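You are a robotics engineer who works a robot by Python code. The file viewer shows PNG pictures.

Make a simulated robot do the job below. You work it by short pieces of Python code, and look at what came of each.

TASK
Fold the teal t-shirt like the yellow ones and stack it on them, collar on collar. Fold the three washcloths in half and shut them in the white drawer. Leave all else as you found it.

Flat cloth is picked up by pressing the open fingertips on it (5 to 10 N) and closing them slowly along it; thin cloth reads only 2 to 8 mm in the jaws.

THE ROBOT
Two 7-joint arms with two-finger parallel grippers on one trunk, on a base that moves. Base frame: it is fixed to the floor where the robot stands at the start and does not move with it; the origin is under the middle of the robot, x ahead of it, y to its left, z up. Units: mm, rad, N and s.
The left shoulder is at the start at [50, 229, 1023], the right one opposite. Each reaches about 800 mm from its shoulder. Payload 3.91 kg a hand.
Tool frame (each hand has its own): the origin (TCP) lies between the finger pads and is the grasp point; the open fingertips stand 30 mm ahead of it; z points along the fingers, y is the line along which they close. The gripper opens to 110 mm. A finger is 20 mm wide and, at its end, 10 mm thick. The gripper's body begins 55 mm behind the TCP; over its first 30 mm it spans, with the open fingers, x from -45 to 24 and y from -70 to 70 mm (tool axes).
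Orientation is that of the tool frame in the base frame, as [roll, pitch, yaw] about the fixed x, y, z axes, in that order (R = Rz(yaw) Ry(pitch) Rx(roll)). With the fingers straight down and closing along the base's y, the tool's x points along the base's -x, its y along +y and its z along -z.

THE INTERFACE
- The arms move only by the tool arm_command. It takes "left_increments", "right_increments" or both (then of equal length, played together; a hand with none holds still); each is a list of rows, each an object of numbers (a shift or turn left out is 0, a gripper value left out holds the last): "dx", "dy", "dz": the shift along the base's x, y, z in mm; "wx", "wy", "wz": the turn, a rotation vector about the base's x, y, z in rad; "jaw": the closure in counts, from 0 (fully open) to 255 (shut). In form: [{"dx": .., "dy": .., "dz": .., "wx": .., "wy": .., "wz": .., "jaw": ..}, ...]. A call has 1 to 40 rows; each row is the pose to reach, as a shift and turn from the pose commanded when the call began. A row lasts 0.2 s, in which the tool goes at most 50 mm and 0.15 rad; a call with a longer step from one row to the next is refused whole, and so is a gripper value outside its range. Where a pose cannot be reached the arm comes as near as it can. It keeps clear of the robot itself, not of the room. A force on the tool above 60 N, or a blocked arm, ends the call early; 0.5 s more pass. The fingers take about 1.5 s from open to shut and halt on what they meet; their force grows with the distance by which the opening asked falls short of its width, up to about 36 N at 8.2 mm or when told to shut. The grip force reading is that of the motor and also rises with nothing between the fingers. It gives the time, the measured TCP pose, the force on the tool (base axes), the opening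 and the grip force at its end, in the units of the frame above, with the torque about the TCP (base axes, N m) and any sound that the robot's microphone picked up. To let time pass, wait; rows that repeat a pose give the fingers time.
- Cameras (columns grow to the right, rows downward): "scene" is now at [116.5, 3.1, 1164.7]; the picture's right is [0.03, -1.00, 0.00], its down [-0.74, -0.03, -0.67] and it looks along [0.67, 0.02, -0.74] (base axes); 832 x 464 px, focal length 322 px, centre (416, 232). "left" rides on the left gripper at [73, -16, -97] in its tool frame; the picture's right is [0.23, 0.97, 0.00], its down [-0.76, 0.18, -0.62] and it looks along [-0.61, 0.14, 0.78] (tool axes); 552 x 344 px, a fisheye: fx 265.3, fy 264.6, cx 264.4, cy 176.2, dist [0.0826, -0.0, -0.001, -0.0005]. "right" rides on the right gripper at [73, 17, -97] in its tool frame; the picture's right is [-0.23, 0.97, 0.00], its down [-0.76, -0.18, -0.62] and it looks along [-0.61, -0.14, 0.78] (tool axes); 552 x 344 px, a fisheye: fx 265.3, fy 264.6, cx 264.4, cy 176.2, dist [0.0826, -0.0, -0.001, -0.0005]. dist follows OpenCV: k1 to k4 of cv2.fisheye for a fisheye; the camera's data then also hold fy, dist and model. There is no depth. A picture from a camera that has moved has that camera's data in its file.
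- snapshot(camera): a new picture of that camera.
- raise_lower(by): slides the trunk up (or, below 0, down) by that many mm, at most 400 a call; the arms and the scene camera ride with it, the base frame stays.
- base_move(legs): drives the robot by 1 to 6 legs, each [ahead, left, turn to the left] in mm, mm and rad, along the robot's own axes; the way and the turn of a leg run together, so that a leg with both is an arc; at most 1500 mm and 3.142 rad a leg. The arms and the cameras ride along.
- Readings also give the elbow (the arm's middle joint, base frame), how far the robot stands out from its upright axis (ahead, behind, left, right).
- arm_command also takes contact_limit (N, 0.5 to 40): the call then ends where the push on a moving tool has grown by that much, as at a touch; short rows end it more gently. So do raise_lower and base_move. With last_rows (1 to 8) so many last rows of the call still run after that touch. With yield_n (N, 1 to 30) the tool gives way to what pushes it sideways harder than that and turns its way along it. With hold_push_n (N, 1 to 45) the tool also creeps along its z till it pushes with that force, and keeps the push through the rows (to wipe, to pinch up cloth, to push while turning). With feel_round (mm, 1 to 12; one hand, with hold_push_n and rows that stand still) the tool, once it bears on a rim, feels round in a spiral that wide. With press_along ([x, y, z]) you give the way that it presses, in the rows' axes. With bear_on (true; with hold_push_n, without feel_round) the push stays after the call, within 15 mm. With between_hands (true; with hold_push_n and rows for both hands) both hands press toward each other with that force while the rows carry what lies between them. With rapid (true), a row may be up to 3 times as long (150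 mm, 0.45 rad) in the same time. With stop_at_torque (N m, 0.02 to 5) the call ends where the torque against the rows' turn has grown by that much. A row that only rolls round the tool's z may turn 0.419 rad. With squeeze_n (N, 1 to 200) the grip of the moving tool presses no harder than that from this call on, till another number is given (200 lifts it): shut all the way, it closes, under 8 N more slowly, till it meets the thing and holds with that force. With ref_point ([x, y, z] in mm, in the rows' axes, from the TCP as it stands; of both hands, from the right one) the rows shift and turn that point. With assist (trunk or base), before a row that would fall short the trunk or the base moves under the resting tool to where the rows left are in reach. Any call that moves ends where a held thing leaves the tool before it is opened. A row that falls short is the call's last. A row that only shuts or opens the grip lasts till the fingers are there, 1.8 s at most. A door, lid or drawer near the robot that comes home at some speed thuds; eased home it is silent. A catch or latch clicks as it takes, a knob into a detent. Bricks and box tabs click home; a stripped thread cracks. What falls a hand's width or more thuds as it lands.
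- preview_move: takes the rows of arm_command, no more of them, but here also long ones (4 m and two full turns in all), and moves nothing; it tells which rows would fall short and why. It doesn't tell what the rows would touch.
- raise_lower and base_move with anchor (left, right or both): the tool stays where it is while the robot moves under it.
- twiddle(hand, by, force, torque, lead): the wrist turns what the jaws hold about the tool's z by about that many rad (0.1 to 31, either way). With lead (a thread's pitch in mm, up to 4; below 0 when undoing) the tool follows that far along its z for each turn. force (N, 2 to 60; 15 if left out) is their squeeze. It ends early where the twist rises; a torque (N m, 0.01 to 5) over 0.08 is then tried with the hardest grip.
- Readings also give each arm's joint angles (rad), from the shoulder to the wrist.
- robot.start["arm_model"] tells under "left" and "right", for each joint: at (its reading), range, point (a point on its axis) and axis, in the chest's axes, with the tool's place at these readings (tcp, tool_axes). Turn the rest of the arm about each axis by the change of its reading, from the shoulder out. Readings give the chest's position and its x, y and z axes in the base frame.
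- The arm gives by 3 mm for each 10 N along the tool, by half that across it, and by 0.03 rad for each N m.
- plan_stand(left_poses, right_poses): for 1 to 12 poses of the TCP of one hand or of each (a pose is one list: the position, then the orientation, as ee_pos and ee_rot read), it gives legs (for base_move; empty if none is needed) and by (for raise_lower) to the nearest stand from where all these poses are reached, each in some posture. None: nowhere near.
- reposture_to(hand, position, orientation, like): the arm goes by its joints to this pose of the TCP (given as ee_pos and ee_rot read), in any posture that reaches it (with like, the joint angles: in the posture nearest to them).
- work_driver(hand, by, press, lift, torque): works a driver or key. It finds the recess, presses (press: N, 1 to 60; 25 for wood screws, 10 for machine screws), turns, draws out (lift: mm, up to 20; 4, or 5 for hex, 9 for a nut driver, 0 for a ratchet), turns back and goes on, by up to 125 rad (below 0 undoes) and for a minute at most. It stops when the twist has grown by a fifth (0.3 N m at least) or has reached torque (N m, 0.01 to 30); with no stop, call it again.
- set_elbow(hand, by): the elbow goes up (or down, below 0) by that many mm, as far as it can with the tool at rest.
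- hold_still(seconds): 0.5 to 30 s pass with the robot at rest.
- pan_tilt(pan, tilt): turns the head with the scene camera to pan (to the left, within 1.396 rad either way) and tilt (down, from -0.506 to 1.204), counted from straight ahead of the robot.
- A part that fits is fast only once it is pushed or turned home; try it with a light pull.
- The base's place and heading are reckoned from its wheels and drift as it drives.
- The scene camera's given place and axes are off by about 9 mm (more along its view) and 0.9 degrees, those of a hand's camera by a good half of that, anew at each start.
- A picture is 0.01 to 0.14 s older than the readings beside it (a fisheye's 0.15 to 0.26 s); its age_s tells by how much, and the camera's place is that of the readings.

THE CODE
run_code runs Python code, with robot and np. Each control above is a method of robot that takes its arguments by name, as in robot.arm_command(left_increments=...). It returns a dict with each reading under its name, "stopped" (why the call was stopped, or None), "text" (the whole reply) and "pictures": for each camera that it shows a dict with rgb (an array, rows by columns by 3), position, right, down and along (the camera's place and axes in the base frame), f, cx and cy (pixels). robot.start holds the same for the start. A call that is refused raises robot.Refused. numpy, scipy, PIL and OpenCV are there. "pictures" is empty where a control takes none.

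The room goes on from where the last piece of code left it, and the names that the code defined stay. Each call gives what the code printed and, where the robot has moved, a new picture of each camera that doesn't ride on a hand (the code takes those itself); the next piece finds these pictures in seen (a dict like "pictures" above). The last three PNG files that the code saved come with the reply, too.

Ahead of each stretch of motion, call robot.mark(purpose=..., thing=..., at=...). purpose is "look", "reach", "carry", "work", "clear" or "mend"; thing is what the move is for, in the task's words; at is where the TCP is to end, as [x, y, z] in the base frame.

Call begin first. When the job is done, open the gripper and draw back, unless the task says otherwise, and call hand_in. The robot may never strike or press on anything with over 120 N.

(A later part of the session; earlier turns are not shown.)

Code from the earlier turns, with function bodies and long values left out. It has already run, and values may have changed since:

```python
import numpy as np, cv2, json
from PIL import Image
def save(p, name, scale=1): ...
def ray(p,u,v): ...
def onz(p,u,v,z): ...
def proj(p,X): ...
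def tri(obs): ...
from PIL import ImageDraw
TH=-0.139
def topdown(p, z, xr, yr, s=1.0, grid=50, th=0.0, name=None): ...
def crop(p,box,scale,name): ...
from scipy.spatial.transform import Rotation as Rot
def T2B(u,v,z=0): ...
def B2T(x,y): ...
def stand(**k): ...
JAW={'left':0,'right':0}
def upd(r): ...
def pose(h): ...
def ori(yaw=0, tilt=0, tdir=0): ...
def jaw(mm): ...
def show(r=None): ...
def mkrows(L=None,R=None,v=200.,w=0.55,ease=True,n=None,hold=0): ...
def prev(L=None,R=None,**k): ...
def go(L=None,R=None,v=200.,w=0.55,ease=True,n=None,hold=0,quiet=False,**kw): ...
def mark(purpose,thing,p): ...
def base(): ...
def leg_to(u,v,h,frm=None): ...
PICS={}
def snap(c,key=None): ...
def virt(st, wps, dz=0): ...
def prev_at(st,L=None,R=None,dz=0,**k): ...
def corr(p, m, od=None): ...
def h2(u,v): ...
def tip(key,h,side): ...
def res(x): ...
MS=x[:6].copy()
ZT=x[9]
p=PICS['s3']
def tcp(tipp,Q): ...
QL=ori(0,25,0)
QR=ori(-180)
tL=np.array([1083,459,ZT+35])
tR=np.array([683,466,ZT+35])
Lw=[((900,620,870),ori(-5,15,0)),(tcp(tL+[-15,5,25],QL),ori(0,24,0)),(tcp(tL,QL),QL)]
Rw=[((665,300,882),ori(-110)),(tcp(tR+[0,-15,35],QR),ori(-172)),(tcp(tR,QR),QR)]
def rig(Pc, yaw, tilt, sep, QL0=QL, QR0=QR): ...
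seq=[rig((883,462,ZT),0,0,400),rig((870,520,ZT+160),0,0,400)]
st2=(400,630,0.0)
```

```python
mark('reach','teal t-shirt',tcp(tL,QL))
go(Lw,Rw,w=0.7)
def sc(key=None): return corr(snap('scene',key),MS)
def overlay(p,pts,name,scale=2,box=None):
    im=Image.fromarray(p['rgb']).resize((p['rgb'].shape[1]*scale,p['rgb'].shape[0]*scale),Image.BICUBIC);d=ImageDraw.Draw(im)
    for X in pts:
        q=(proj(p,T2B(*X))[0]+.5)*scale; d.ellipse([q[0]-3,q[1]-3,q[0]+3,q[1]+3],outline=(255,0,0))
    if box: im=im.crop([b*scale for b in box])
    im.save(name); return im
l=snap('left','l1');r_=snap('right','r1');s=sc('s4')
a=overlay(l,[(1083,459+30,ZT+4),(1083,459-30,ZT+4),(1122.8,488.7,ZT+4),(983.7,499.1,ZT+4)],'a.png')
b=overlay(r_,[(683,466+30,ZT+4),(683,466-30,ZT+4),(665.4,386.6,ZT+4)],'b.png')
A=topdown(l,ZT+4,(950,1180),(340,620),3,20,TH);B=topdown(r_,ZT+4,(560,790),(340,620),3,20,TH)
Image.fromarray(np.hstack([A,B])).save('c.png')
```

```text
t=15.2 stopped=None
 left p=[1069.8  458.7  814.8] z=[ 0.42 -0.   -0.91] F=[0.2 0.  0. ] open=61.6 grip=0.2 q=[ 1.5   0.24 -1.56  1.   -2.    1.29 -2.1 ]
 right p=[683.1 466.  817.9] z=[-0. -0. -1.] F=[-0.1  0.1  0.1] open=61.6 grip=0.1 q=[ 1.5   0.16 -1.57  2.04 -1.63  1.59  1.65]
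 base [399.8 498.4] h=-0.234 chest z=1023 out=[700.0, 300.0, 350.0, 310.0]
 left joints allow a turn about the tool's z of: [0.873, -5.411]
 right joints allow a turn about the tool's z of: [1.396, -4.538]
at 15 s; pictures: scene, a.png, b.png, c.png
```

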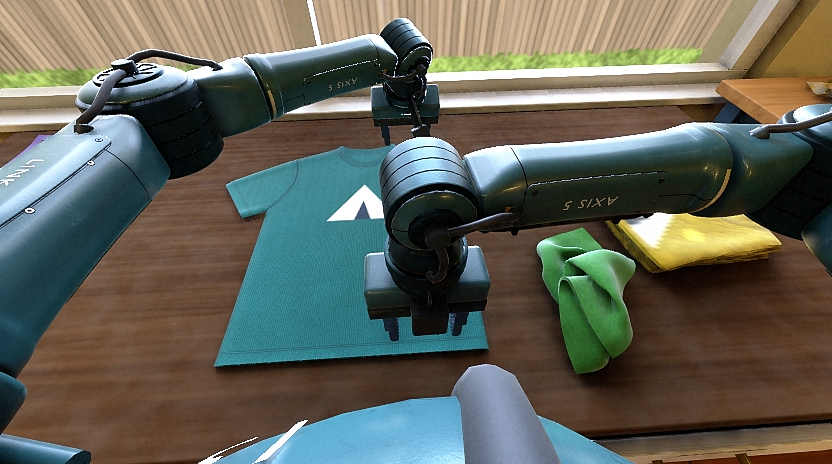

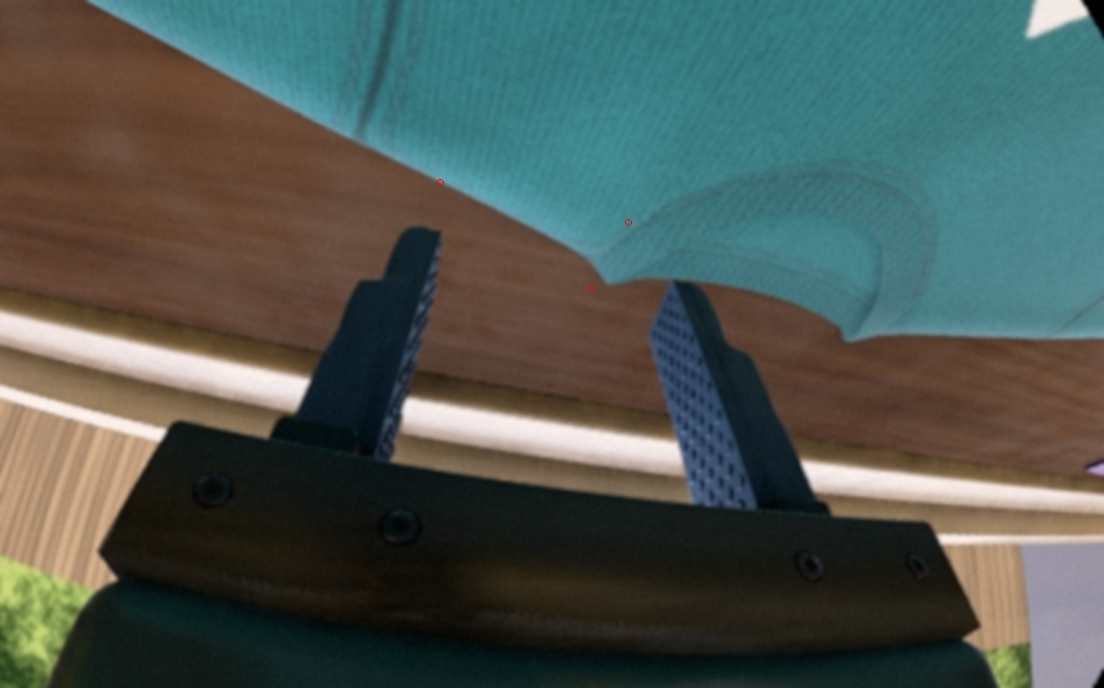

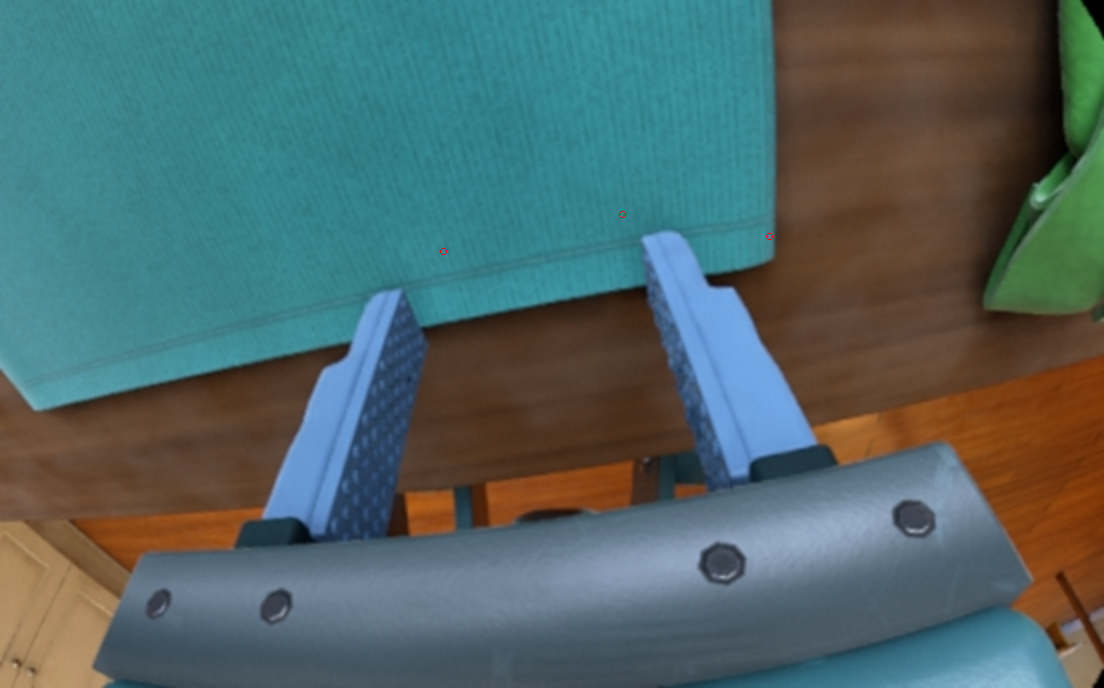

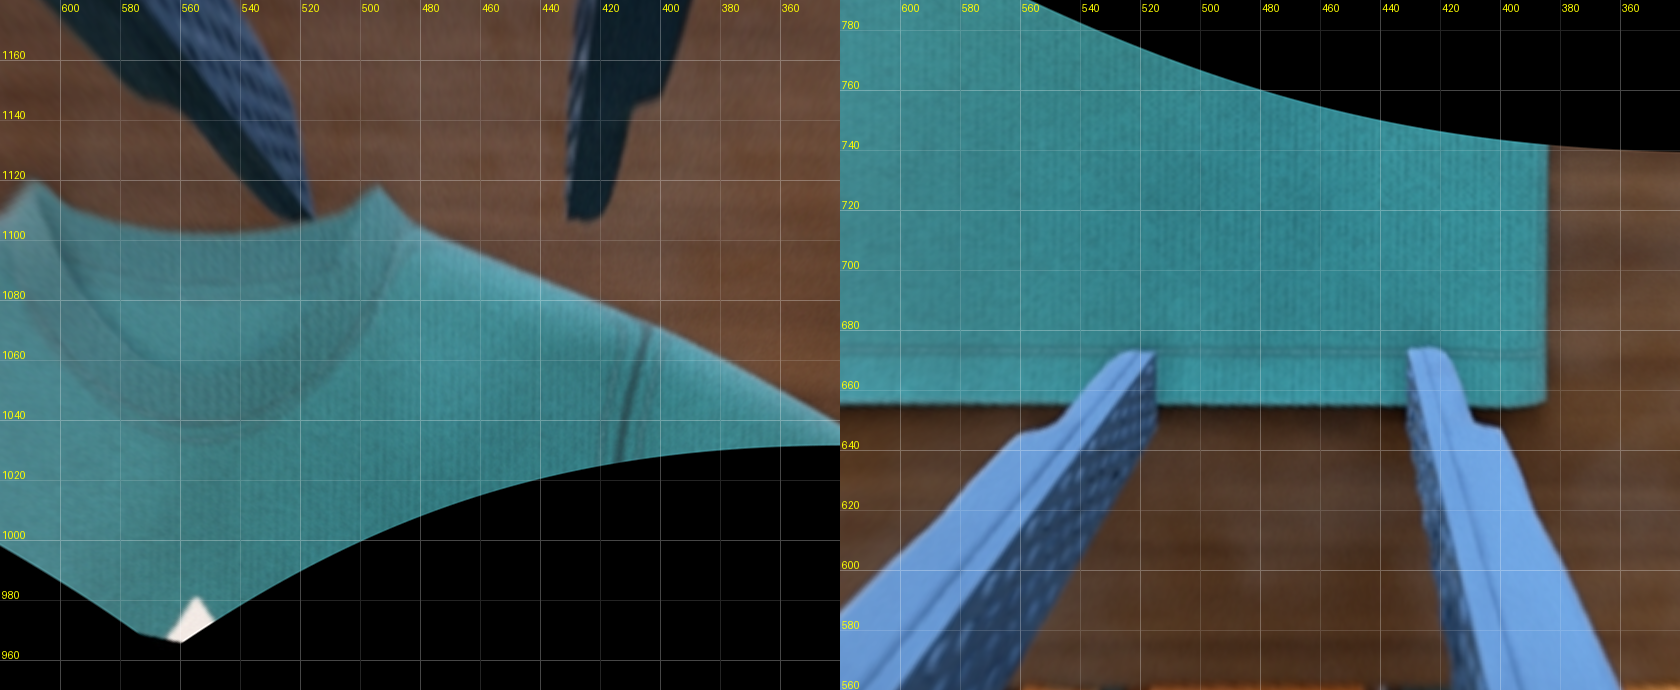

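```python
print(B2T(*onz(r_,*h2(38,409),ZT+5)[:2]),B2T(*onz(r_,*h2(774,260),ZT+5)[:2]))
tL=np.array([1078,463,ZT+4.2]); tR=np.array([674,465,ZT])
mark('reach','teal t-shirt',tcp(tL,QL))
r=go([(tcp(tL+[0,0,18],QL),QL),(tcp(tL+[0,0,-10],QL),QL)],[(tcp(tR+[0,0,18],QR),QR),(tcp(tR+[0,0,-10],QR),QR)],v=20,ease=False,contact_limit=3)
```

```text
[657.4 747.5] [656.1 384.7]
t=17.4 stopped=stopped in row 9 (right hand): the force on the tool changed by as much as was asked; the commanded pose now lies on the row's line, as far along as the tool got
 left p=[1065.6  463.3  796.5] z=[ 0.42  0.   -0.91] F=[ 0.1  0.  -0.2] open=59.6 grip=0.1 q=[ 1.47  0.27 -1.58  1.03 -2.02  1.27 -2.07]
 right p=[673.7 465.3 795.6] z=[ 0.01  0.01 -1.  ] F=[0.1 0.1 2. ] open=58.8 grip=0.4 q=[ 1.46  0.17 -1.62  2.07 -1.7   1.56  1.68]
 base [399.8 498.4] h=-0.234 chest z=1023 out=[690.0, 300.0, 360.0, 320.0]
 left joints allow a turn about the tool's z of: [0.873, -5.411]
 right joints allow a turn about the tool's z of: [1.396, -4.538]
 stopped in row 9 (right hand): the force on the tool changed by as much as was asked; the commanded pose now lies on the row's line, as far along as the tool got
at 17 s; pictures: scene
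```

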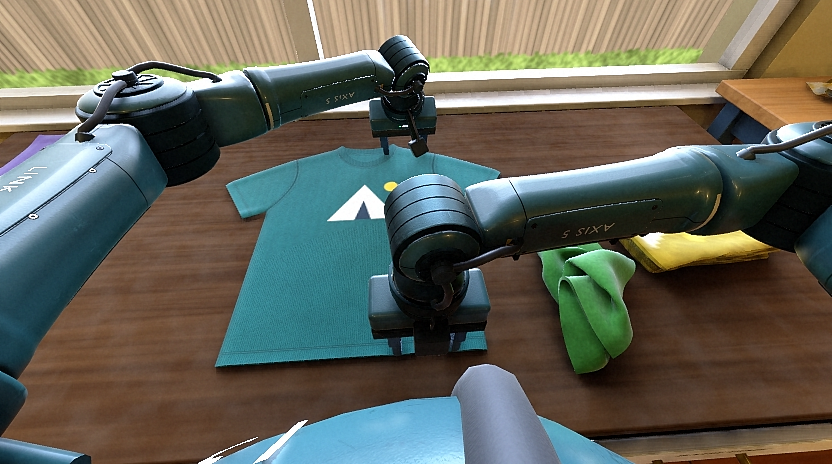

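```python
l=snap('left','l2');r_=snap('right','r2')
ZS=765
save(l,'a.png',2);save(r_,'b.png',2)
A=topdown(l,ZS,(950,1180),(340,620),3,20,TH);B=topdown(r_,ZS,(560,790),(340,620),3,20,TH)
Image.fromarray(np.hstack([A,B])).save('c.png')
```

```text
at 17 s; pictures: a.png, b.png, c.png
```

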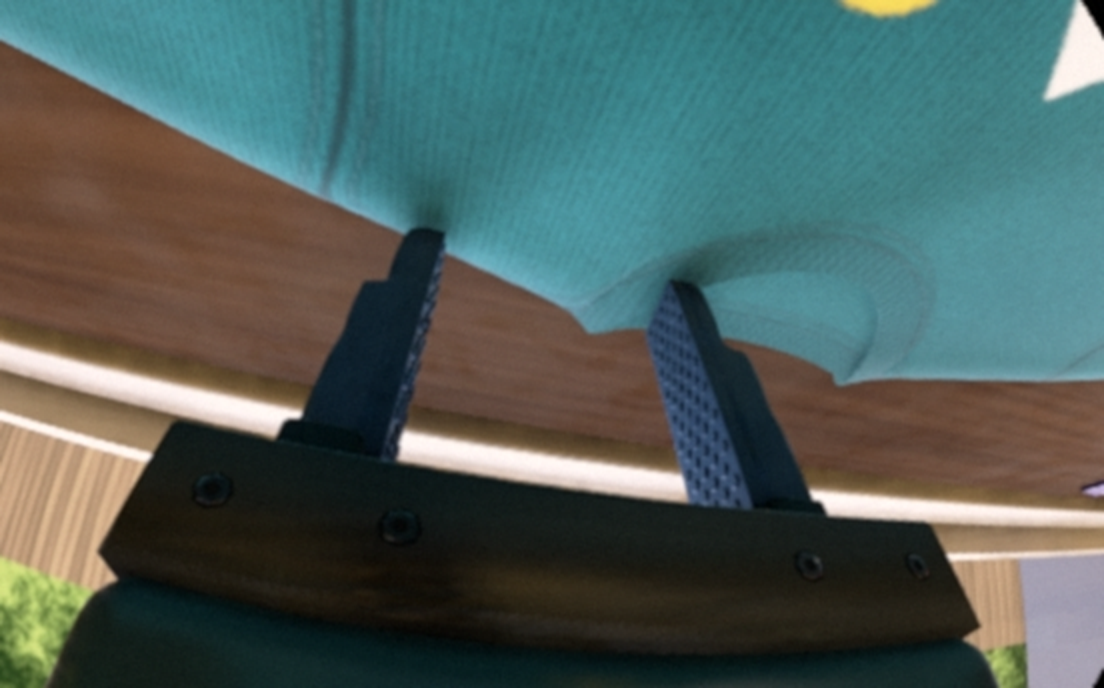

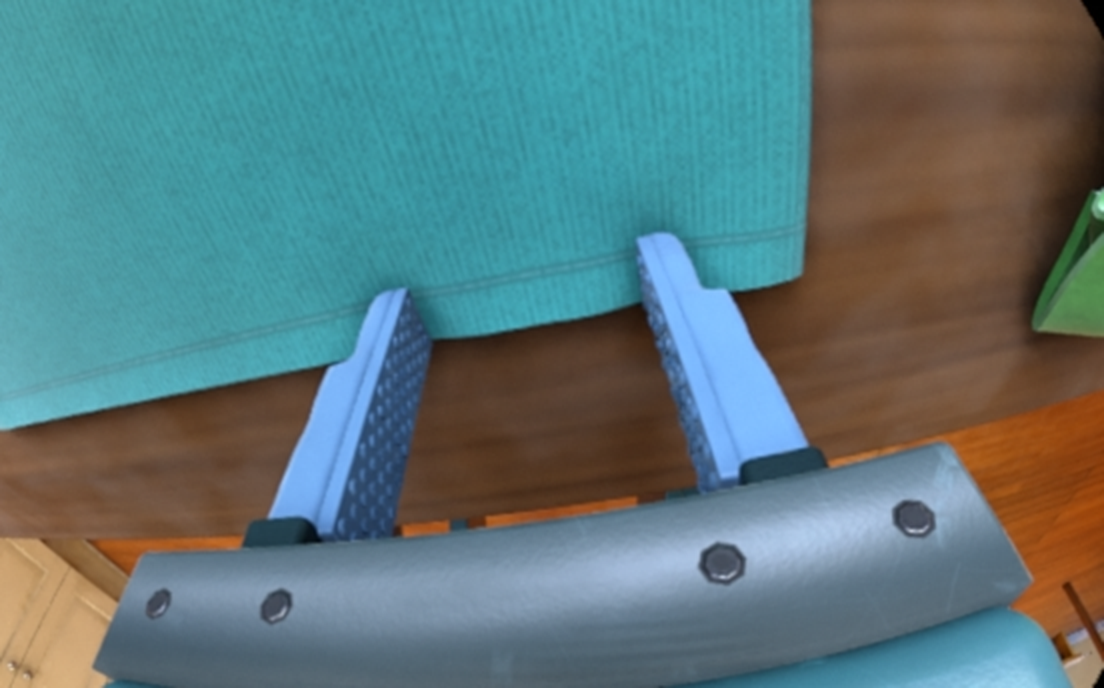

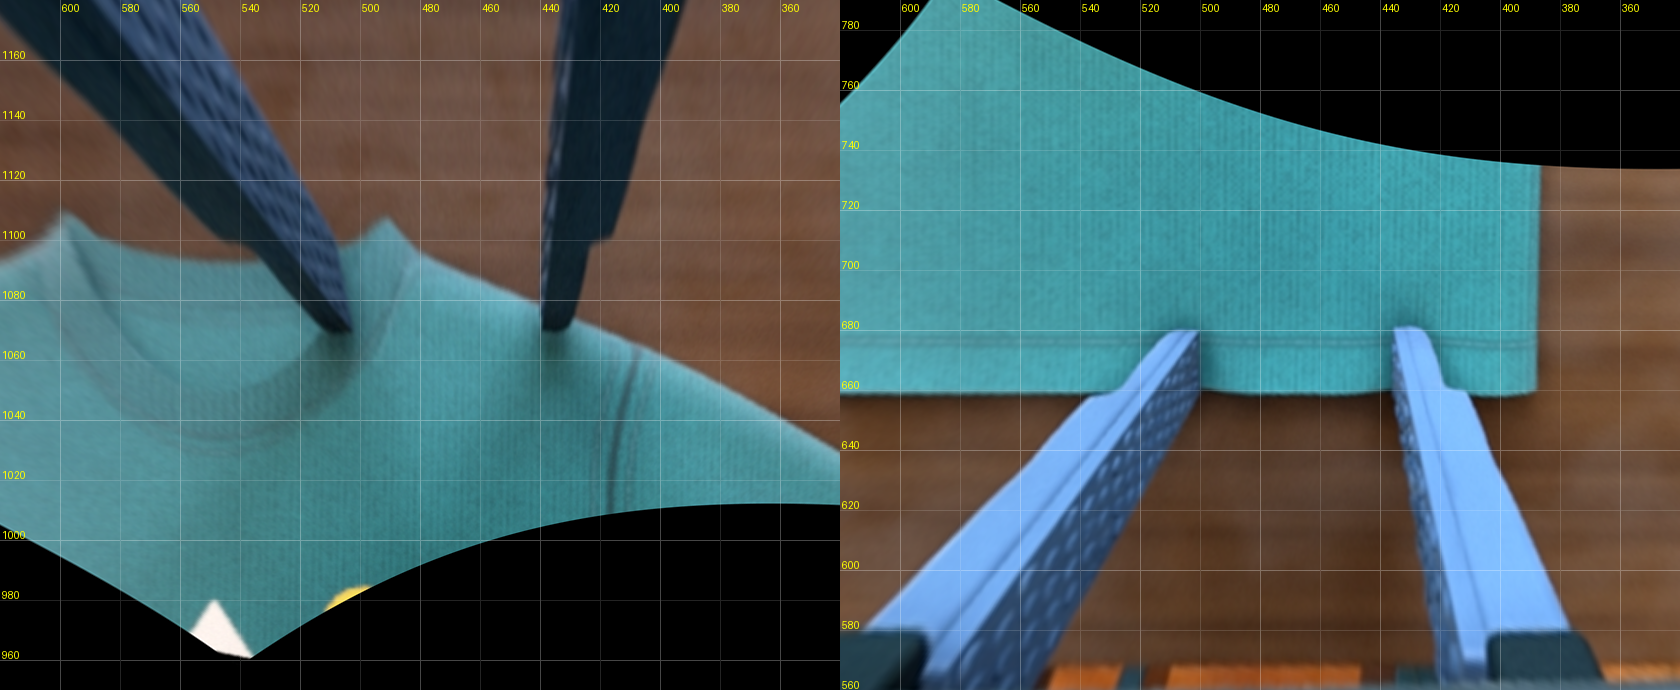

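```python
pL,_=pose('left')
mark('reach','teal t-shirt',pL+[-12,-12,0])
go(L=[(pL+[-6,-6,2.5],QL),(pL+[-12,-12,0.5],QL)],n=3,ease=False,quiet=True)
def pinch(hands,N=7,n=10,end=255,**kw):
    o={}
    for h in hands:
        o[h+'_increments']=[{'jaw':int(round(j))} for j in np.r_[JAW[h],JAW[h],np.linspace(JAW[h],end,n+1)[1:],end]]
    r=upd(robot.arm_command(hold_push_n=N,press_along=[0,0,-1],**o,**kw))
    for h in hands: JAW[h]=end
    show(r);return r
mark('work','teal t-shirt',pL+[-12,-12,0])
r=pinch(['left','right'])
l=snap('left');r_=snap('right');save(l,'a.png',2);save(r_,'b.png',2)
```

```text
t=27.7 stopped=None
 left p=[1054.5  451.3  793.2] z=[ 0.43 -0.   -0.9 ] F=[-0.1  1.   6.6] open=7.0 grip=3.7 q=[ 1.47  0.25 -1.59  1.06 -2.03  1.27 -2.02]
 right p=[673.4 466.  795. ] z=[ 0.01  0.   -1.  ] F=[ 0.5 -0.   6.9] open=4.0 grip=35.7 q=[ 1.46  0.16 -1.62  2.07 -1.7   1.56  1.68]
 base [399.8 498.4] h=-0.234 chest z=1023 out=[680.0, 300.0, 360.0, 320.0]
 left joints allow a turn about the tool's z of: [1.047, -5.411]
 right joints allow a turn about the tool's z of: [1.396, -4.538]
at 28 s; pictures: scene, a.png, b.png
```

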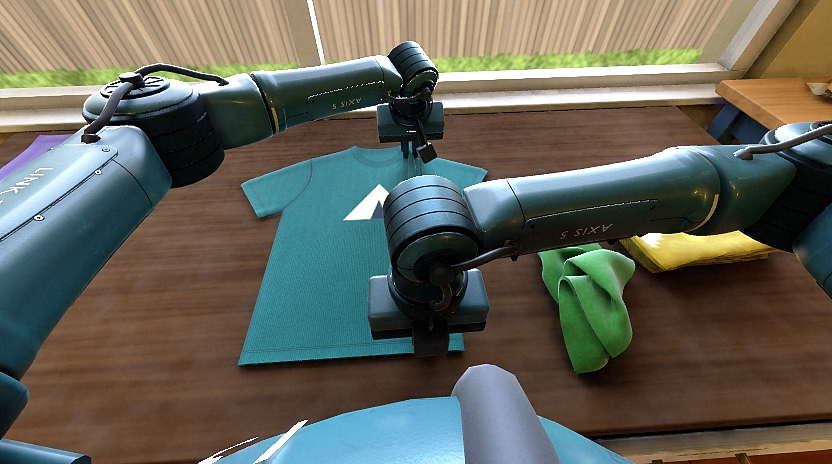

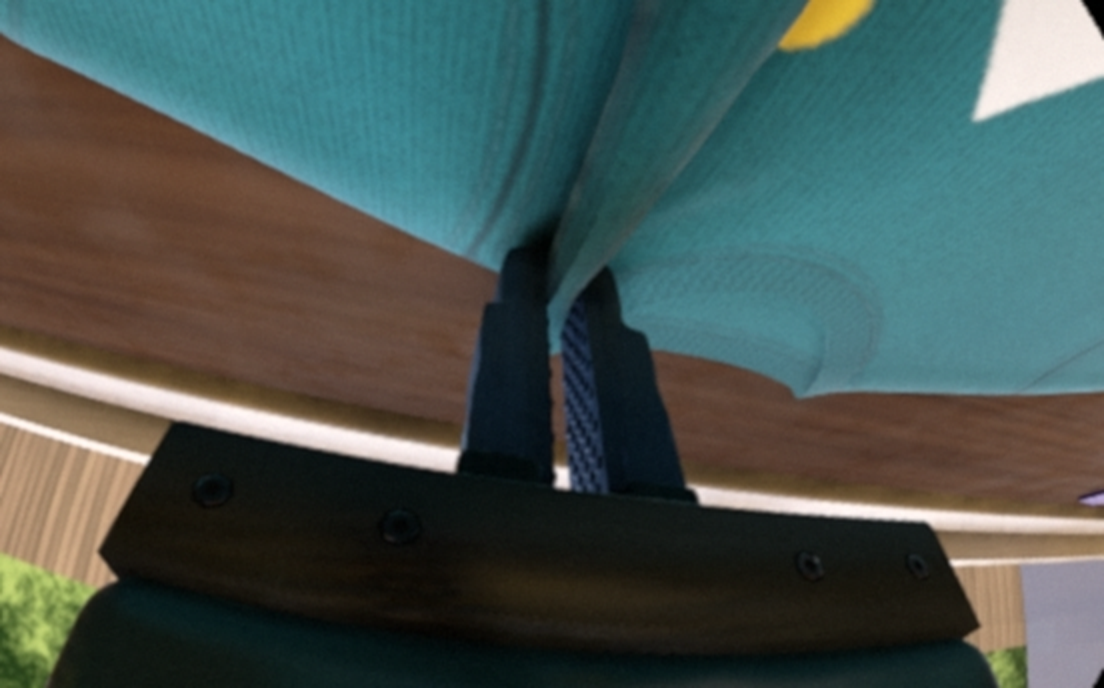

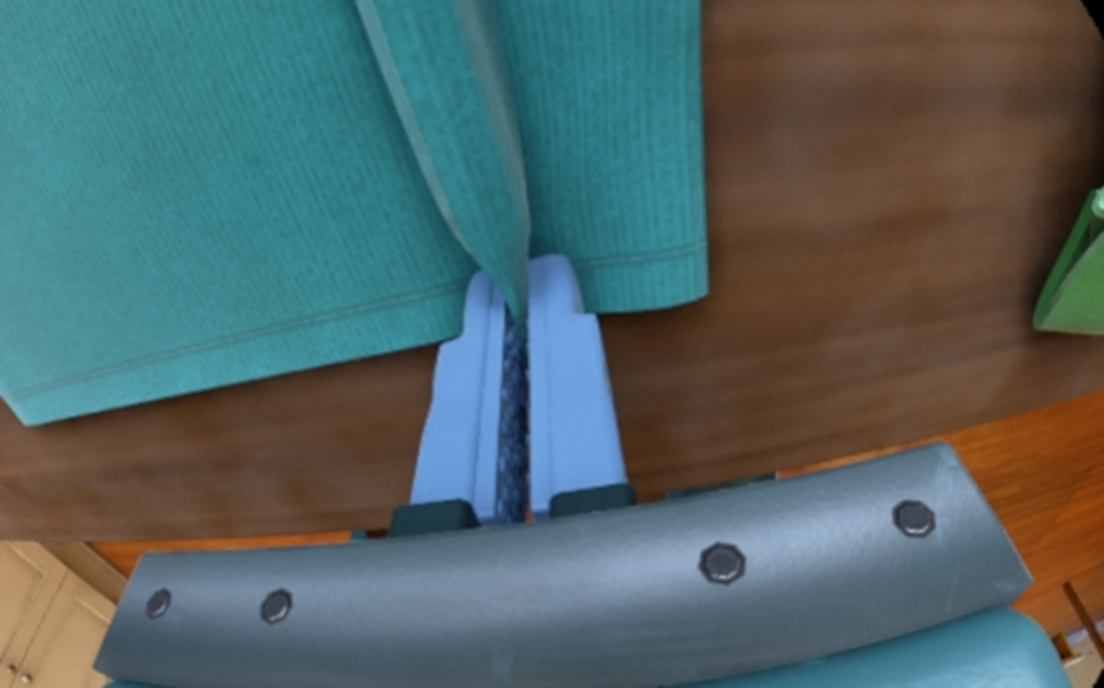

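```python
pL,QLm=pose('left');pR,QRm=pose('right')
tL0=pL+30*QL.apply([0,0,1]); tR0=pR+30*QR.apply([0,0,1])
print(tL0,tR0,np.linalg.norm(tL0-tR0))
ZT=762.
MID=(tL0+tR0)/2
def rig(Pc,yaw,tilt,k=1.0):
    Z=Rot.from_euler('z',yaw,degrees=True)*Rot.from_euler('x',-tilt,degrees=True)
    a=Z*QL;b=Z*QR
    return (tcp(np.array(Pc)+k*Z.apply(tL0-MID),a),a),(tcp(np.array(Pc)+k*Z.apply(tR0-MID),b),b)
def go2(seq,**k): return go([s[0] for s in seq],[s[1] for s in seq],**k)
def prev2(seq,**k): return prev([s[0] for s in seq],[s[1] for s in seq],**k)
mark('work','teal t-shirt',rig(MID+[-5,50,150],0,0)[0][0])
go2([rig(MID+[0,0,4],0,0),rig(MID+[0,5,40],0,0),rig(MID+[-5,50,150],0,0)],v=110)
l=snap('left');r_=snap('right');save(l,'a.png',2);save(r_,'b.png',2)
```

```text
[1067.2  451.3  766. ] [673.4 466.  765. ] 394.0732499680916
t=30.2 stopped=None
 left p=[1049.1  501.2  938.6] z=[ 0.42 -0.   -0.91] F=[-0.   0.1 -0.5] open=3.6 grip=36.1 q=[ 1.7   0.41 -1.49  1.21 -1.88  1.51 -2.12]
 right p=[669.  514.8 941.8] z=[-0.  0. -1.] F=[ 0.4 -0.  -0.4] open=4.0 grip=36.3 q=[ 1.76 -0.01 -1.36  1.9  -1.32  1.7   1.72]
 base [399.8 498.4] h=-0.234 chest z=1024 out=[660.0, 300.0, 400.0, 300.0]
 left joints allow a turn about the tool's z of: [0.873, -5.411]
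 right joints allow a turn about the tool's z of: [1.92, -4.712]
at 31 s; pictures: scene, a.png, b.png
```

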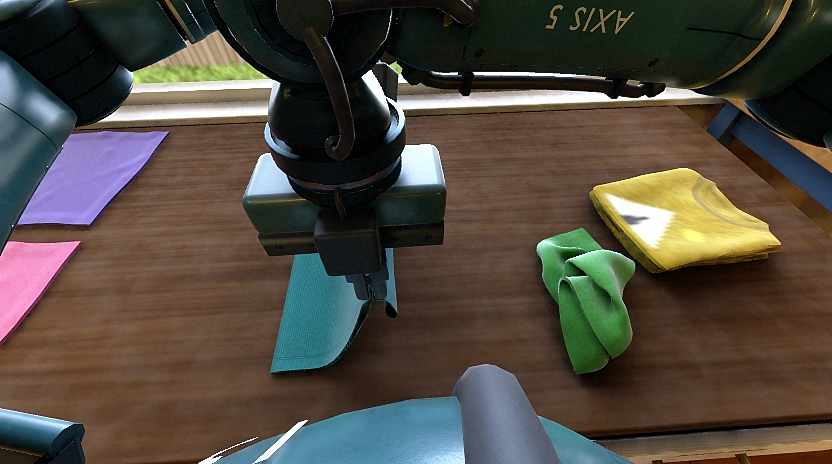

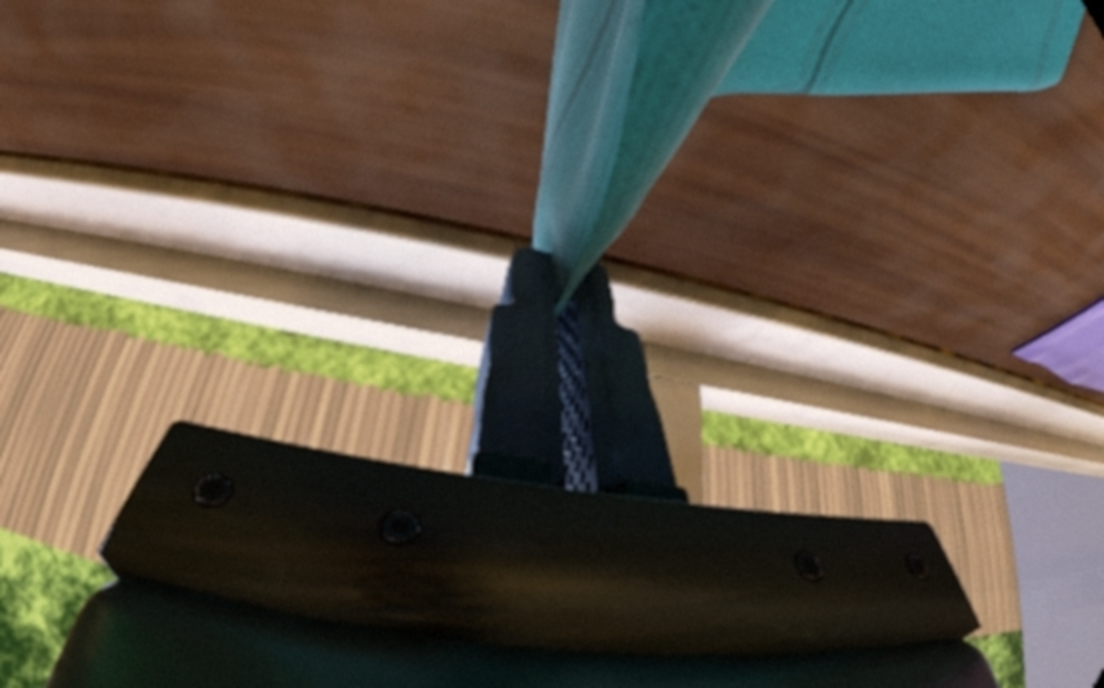

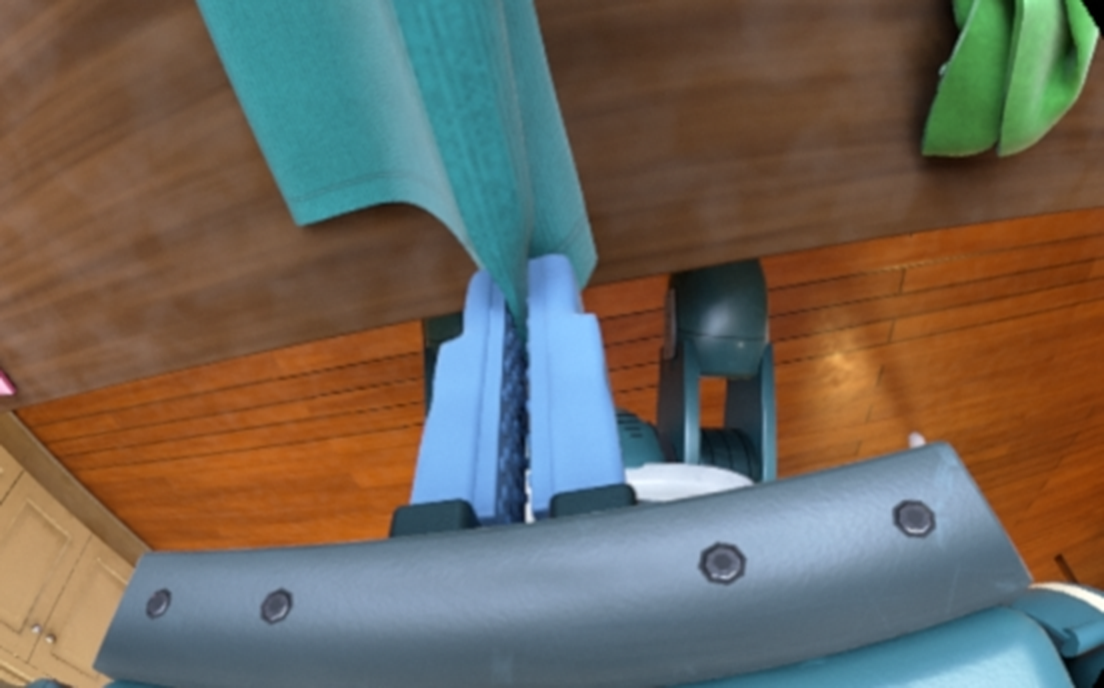

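```python
mark('work','teal t-shirt',pose('left')[0]+[0,0,200])
r=upd(robot.raise_lower(by=200)); show(r)
r=upd(robot.base_move(legs=[leg_to(375,625,0.0)])); show(r)
l=snap('left');r_=snap('right');save(l,'a.png',2);save(r_,'b.png',2)
```

```text
t=34.5 stopped=the arm was blocked (the scanner: something stands in the trunk's way); the commanded pose is now the measured one
 left p=[1049.1  501.5 1071.1] z=[ 0.42 -0.   -0.91] F=[ 0.1  0.  -0.4] open=3.6 grip=36.4 q=[ 1.7   0.4  -1.48  1.2  -1.87  1.52 -2.12]
 right p=[ 669.3  515.  1073.8] z=[-0.  0. -1.] F=[ 0.4  0.1 -0.6] open=4.0 grip=36.1 q=[ 1.77 -0.01 -1.35  1.89 -1.31  1.7   1.71]
 base [399.8 498.4] h=-0.234 chest z=1153 out=[660.0, 300.0, 400.0, 300.0]
 stops so far: 1
 stopped: the arm was blocked (the scanner: something stands in the trunk's way); the commanded pose is now the measured one
t=36.6 stopped=None
 left p=[1008.3  768.8 1070.6] z=[ 0.41  0.09 -0.91] F=[ 0.1  0.1 -0.2] open=3.6 grip=36.4 q=[ 1.7   0.4  -1.48  1.2  -1.87  1.52 -2.13]
 right p=[ 634.6  699.  1073.9] z=[-0.  0. -1.] F=[ 0.3  0.1 -0.5] open=4.0 grip=35.8 q=[ 1.77 -0.01 -1.35  1.89 -1.31  1.7   1.72]
 base [372.7 622.9] h=-0.006 chest z=1153 out=[660.0, 300.0, 400.0, 300.0]
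 stops so far: 1
at 38 s; pictures: scene, a.png, b.png
```

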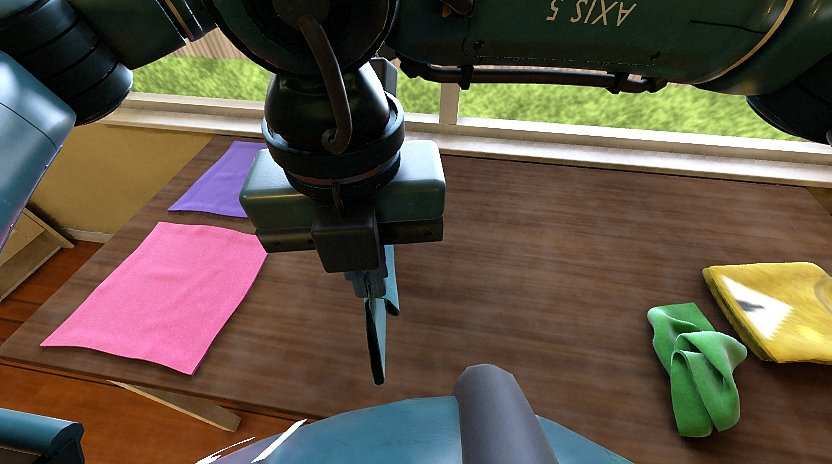

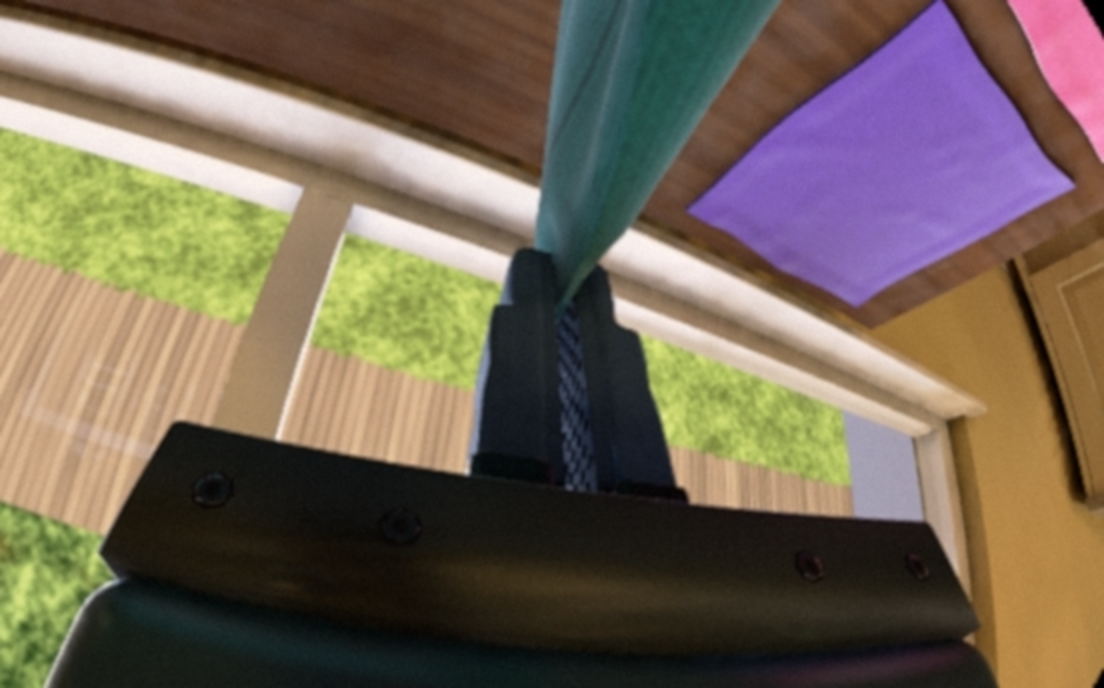

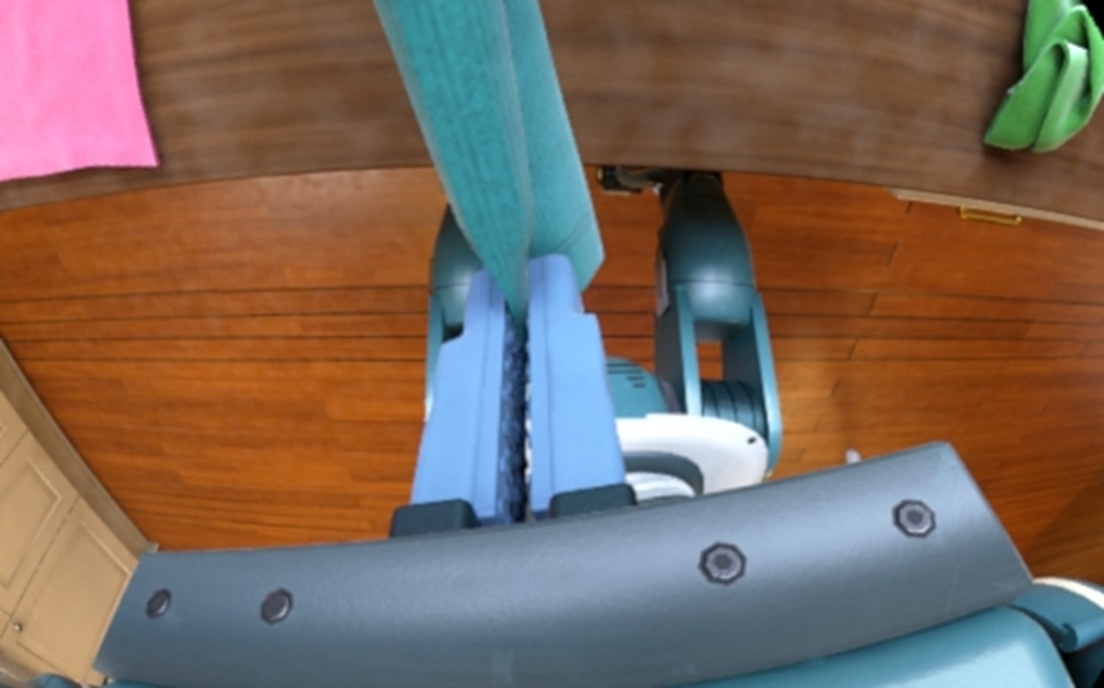

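```python
def tips():
    o=[]
    for h in('left','right'):
        p,Q=pose(h);o.append(p+30*Q.apply([0,0,1]))
    return o
a,b=tips();M1=(a+b)/2;y1=np.degrees(np.arctan2(*(a-b)[[1,0]])-np.arctan2(*(tL0-tR0)[[1,0]]));print(M1,y1)
y0=-np.degrees(np.arctan2(*(tL0-tR0)[[1,0]]))
YF=90+y0
seqA=[rig(M1+[15,-10,60],y1+6,0),rig((940,680,ZT+345),50,10),rig((1030,630,ZT+340),YF,25)]
seqB=[rig((1000,630,ZT+290),YF,25),rig((850,630,ZT+150),YF,28),rig((720,630,ZT+35),YF,30),rig((690,630,ZT+14),YF,30)]
prev2(seqA);prev2(seqA+seqB)
```

```text
[ 827.5  735.3 1043.6] 12.782826978999822
17 rows: every row is in reach
28 rows: right hand would fall short: row 28 (row 28: joint 5 at its end (1 is at the shoulder); short by 13.0 mm and 0.0 rad; another posture of the arm reaches the last pose; with assist the robot looks for a place from which the rows are in reach)
at 39 s; pictures: scene
```

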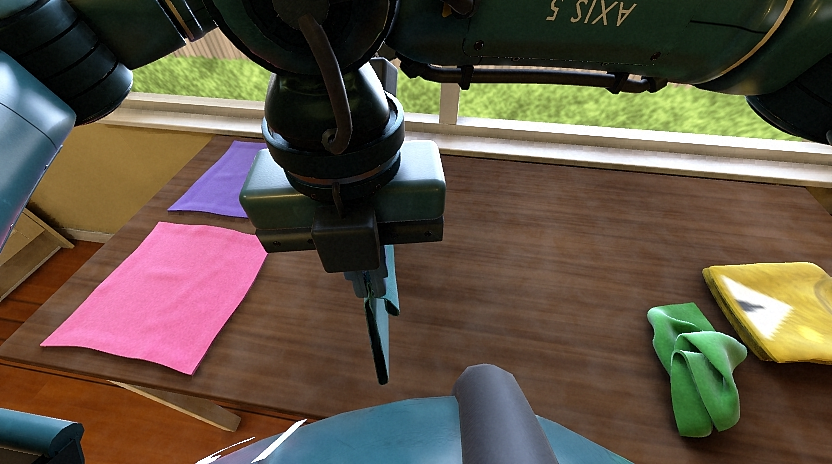

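```python
mark('work','teal t-shirt',seqA[-1][0][0])
go2(seqA,v=150,w=0.45)
s=sc();save(s,'a.png',2)
for tl,ue in ((30,705),(25,695),(25,705),(20,690)):
    seqB=[rig((1000,630,ZT+290),YF,25),rig((850,630,ZT+150),YF,tl),rig((ue+30,630,ZT+35),YF,tl),rig((ue,630,ZT+14),YF,tl)]
    prev2(seqB)
```

```text
t=43.3 stopped=None
 left p=[1018.   813.5 1130.2] z=[ 0.37  0.44 -0.82] F=[ 0.7 -1.2 -0.4] open=3.6 grip=36.1 q=[ 1.8   0.27 -1.53  1.   -2.06  1.77 -0.82]
 right p=[1018.5  432.9 1125.1] z=[ 0.42  0.01 -0.91] F=[-0.2  1.7 -0.5] open=4.0 grip=35.9 q=[ 1.84  0.47 -1.56  1.11 -1.66  1.44 -0.97]
 base [372.5 623.2] h=-0.006 chest z=1152 out=[680.0, 300.0, 360.0, 420.0]
 left joints allow a turn about the tool's z of: [2.094, -4.014]
 right joints allow a turn about the tool's z of: [4.014, -1.92]
 stops so far: 1
14 rows: right hand would fall short: row 14 (row 14: joint 5 at its end (1 is at the shoulder); short by 3.0 mm and 0.0 rad; another posture of the arm reaches the last pose; with assist the robot looks for a place from which the rows are in reach)
14 rows: every row is in reach
14 rows: every row is in reach
14 rows: every row is in reach
at 45 s; pictures: scene, a.png
```

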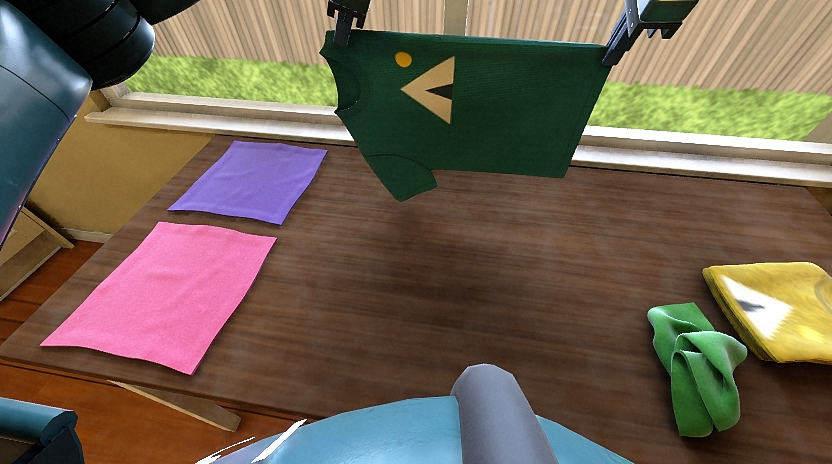

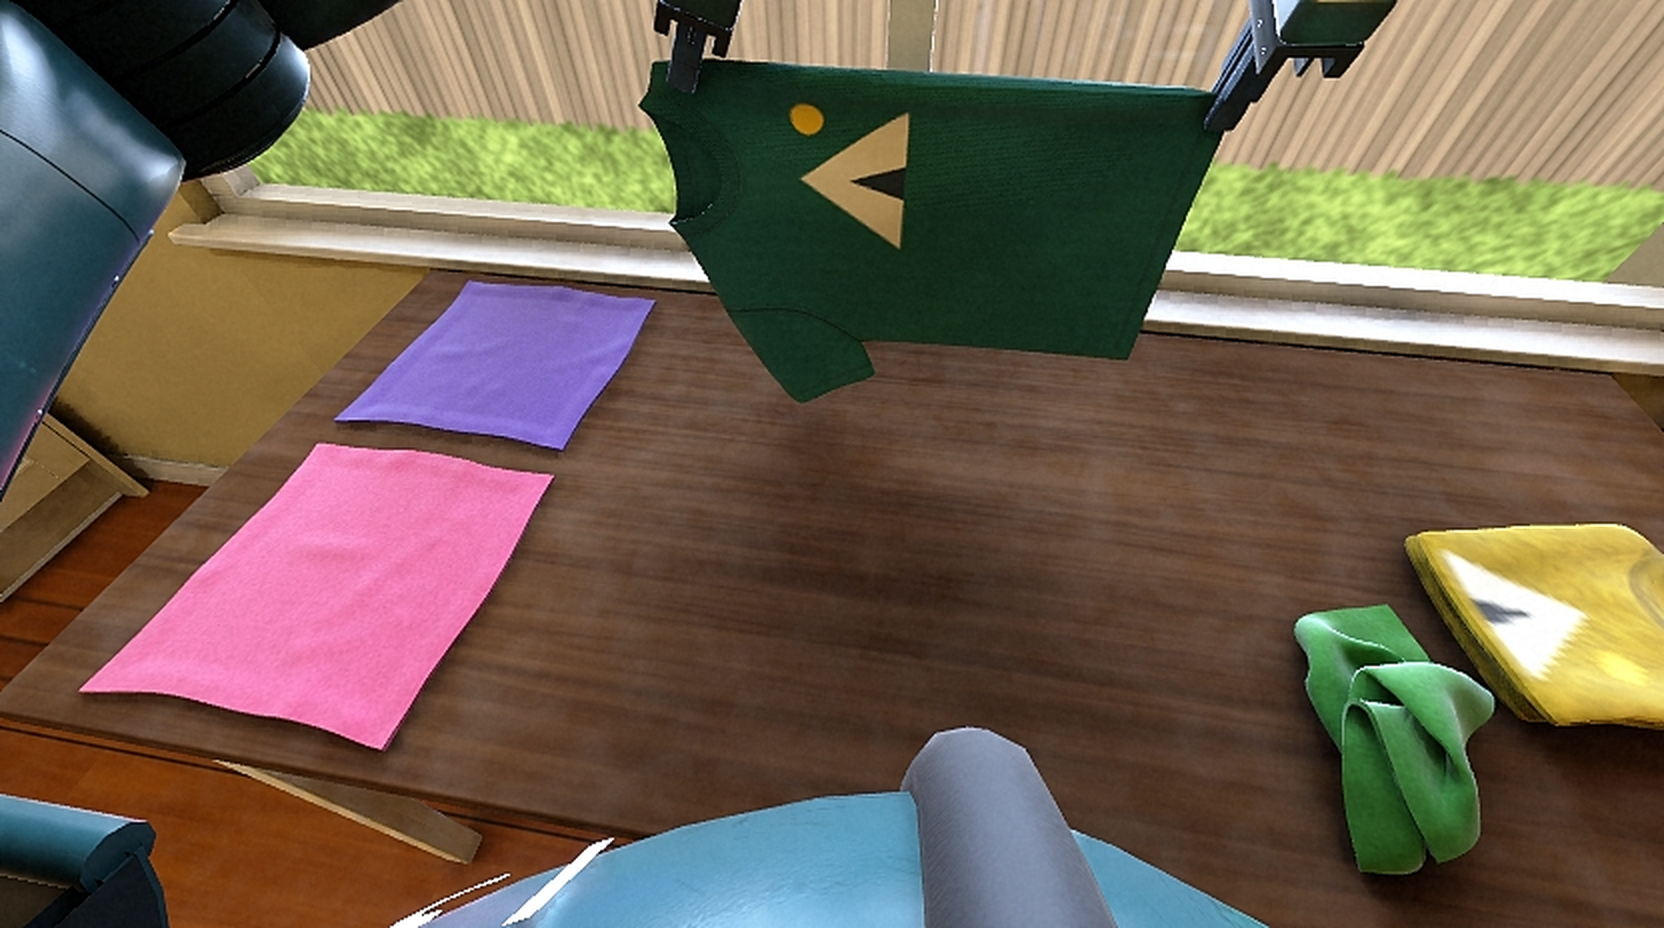

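```python
seqB=[rig((1005,630,ZT+295),YF,25),rig((855,630,ZT+155),YF,26),rig((735,630,ZT+42),YF,27),rig((700,630,ZT+16),YF,27)]
prev2(seqB)
mark('work','teal t-shirt',seqB[-1][0][0])
go2(seqB,v=120)
l=snap('left');r_=snap('right');save(l,'a.png',2);save(r_,'b.png',2)
s=sc();topdown(s,ZT+4,(550,1200),(250,1050),1.6,50,TH,'c.png');
```

```text
14 rows: every row is in reach
t=49.6 stopped=None
 left p=[687.2 814.  805.9] z=[ 0.39  0.44 -0.81] F=[ 0.6 -0.6 -0.1] open=3.6 grip=36.5 q=[ 1.29  0.57 -2.09  2.26 -2.47  1.82  0.45]
 right p=[687.2 432.6 801.5] z=[ 0.45  0.02 -0.89] F=[ 0.4  0.6 -0.1] open=4.0 grip=36.2 q=[ 1.17  0.98 -1.99  2.4  -2.8   1.29  0.11]
 base [372.5 623.2] h=-0.006 chest z=1153 out=[370.0, 300.0, 460.0, 540.0]
 left joints allow a turn about the tool's z of: [3.84, -2.793]
 right joints allow a turn about the tool's z of: [3.316, -3.491]
 stops so far: 1
at 50 s; pictures: scene, a.png, b.png, c.png
```

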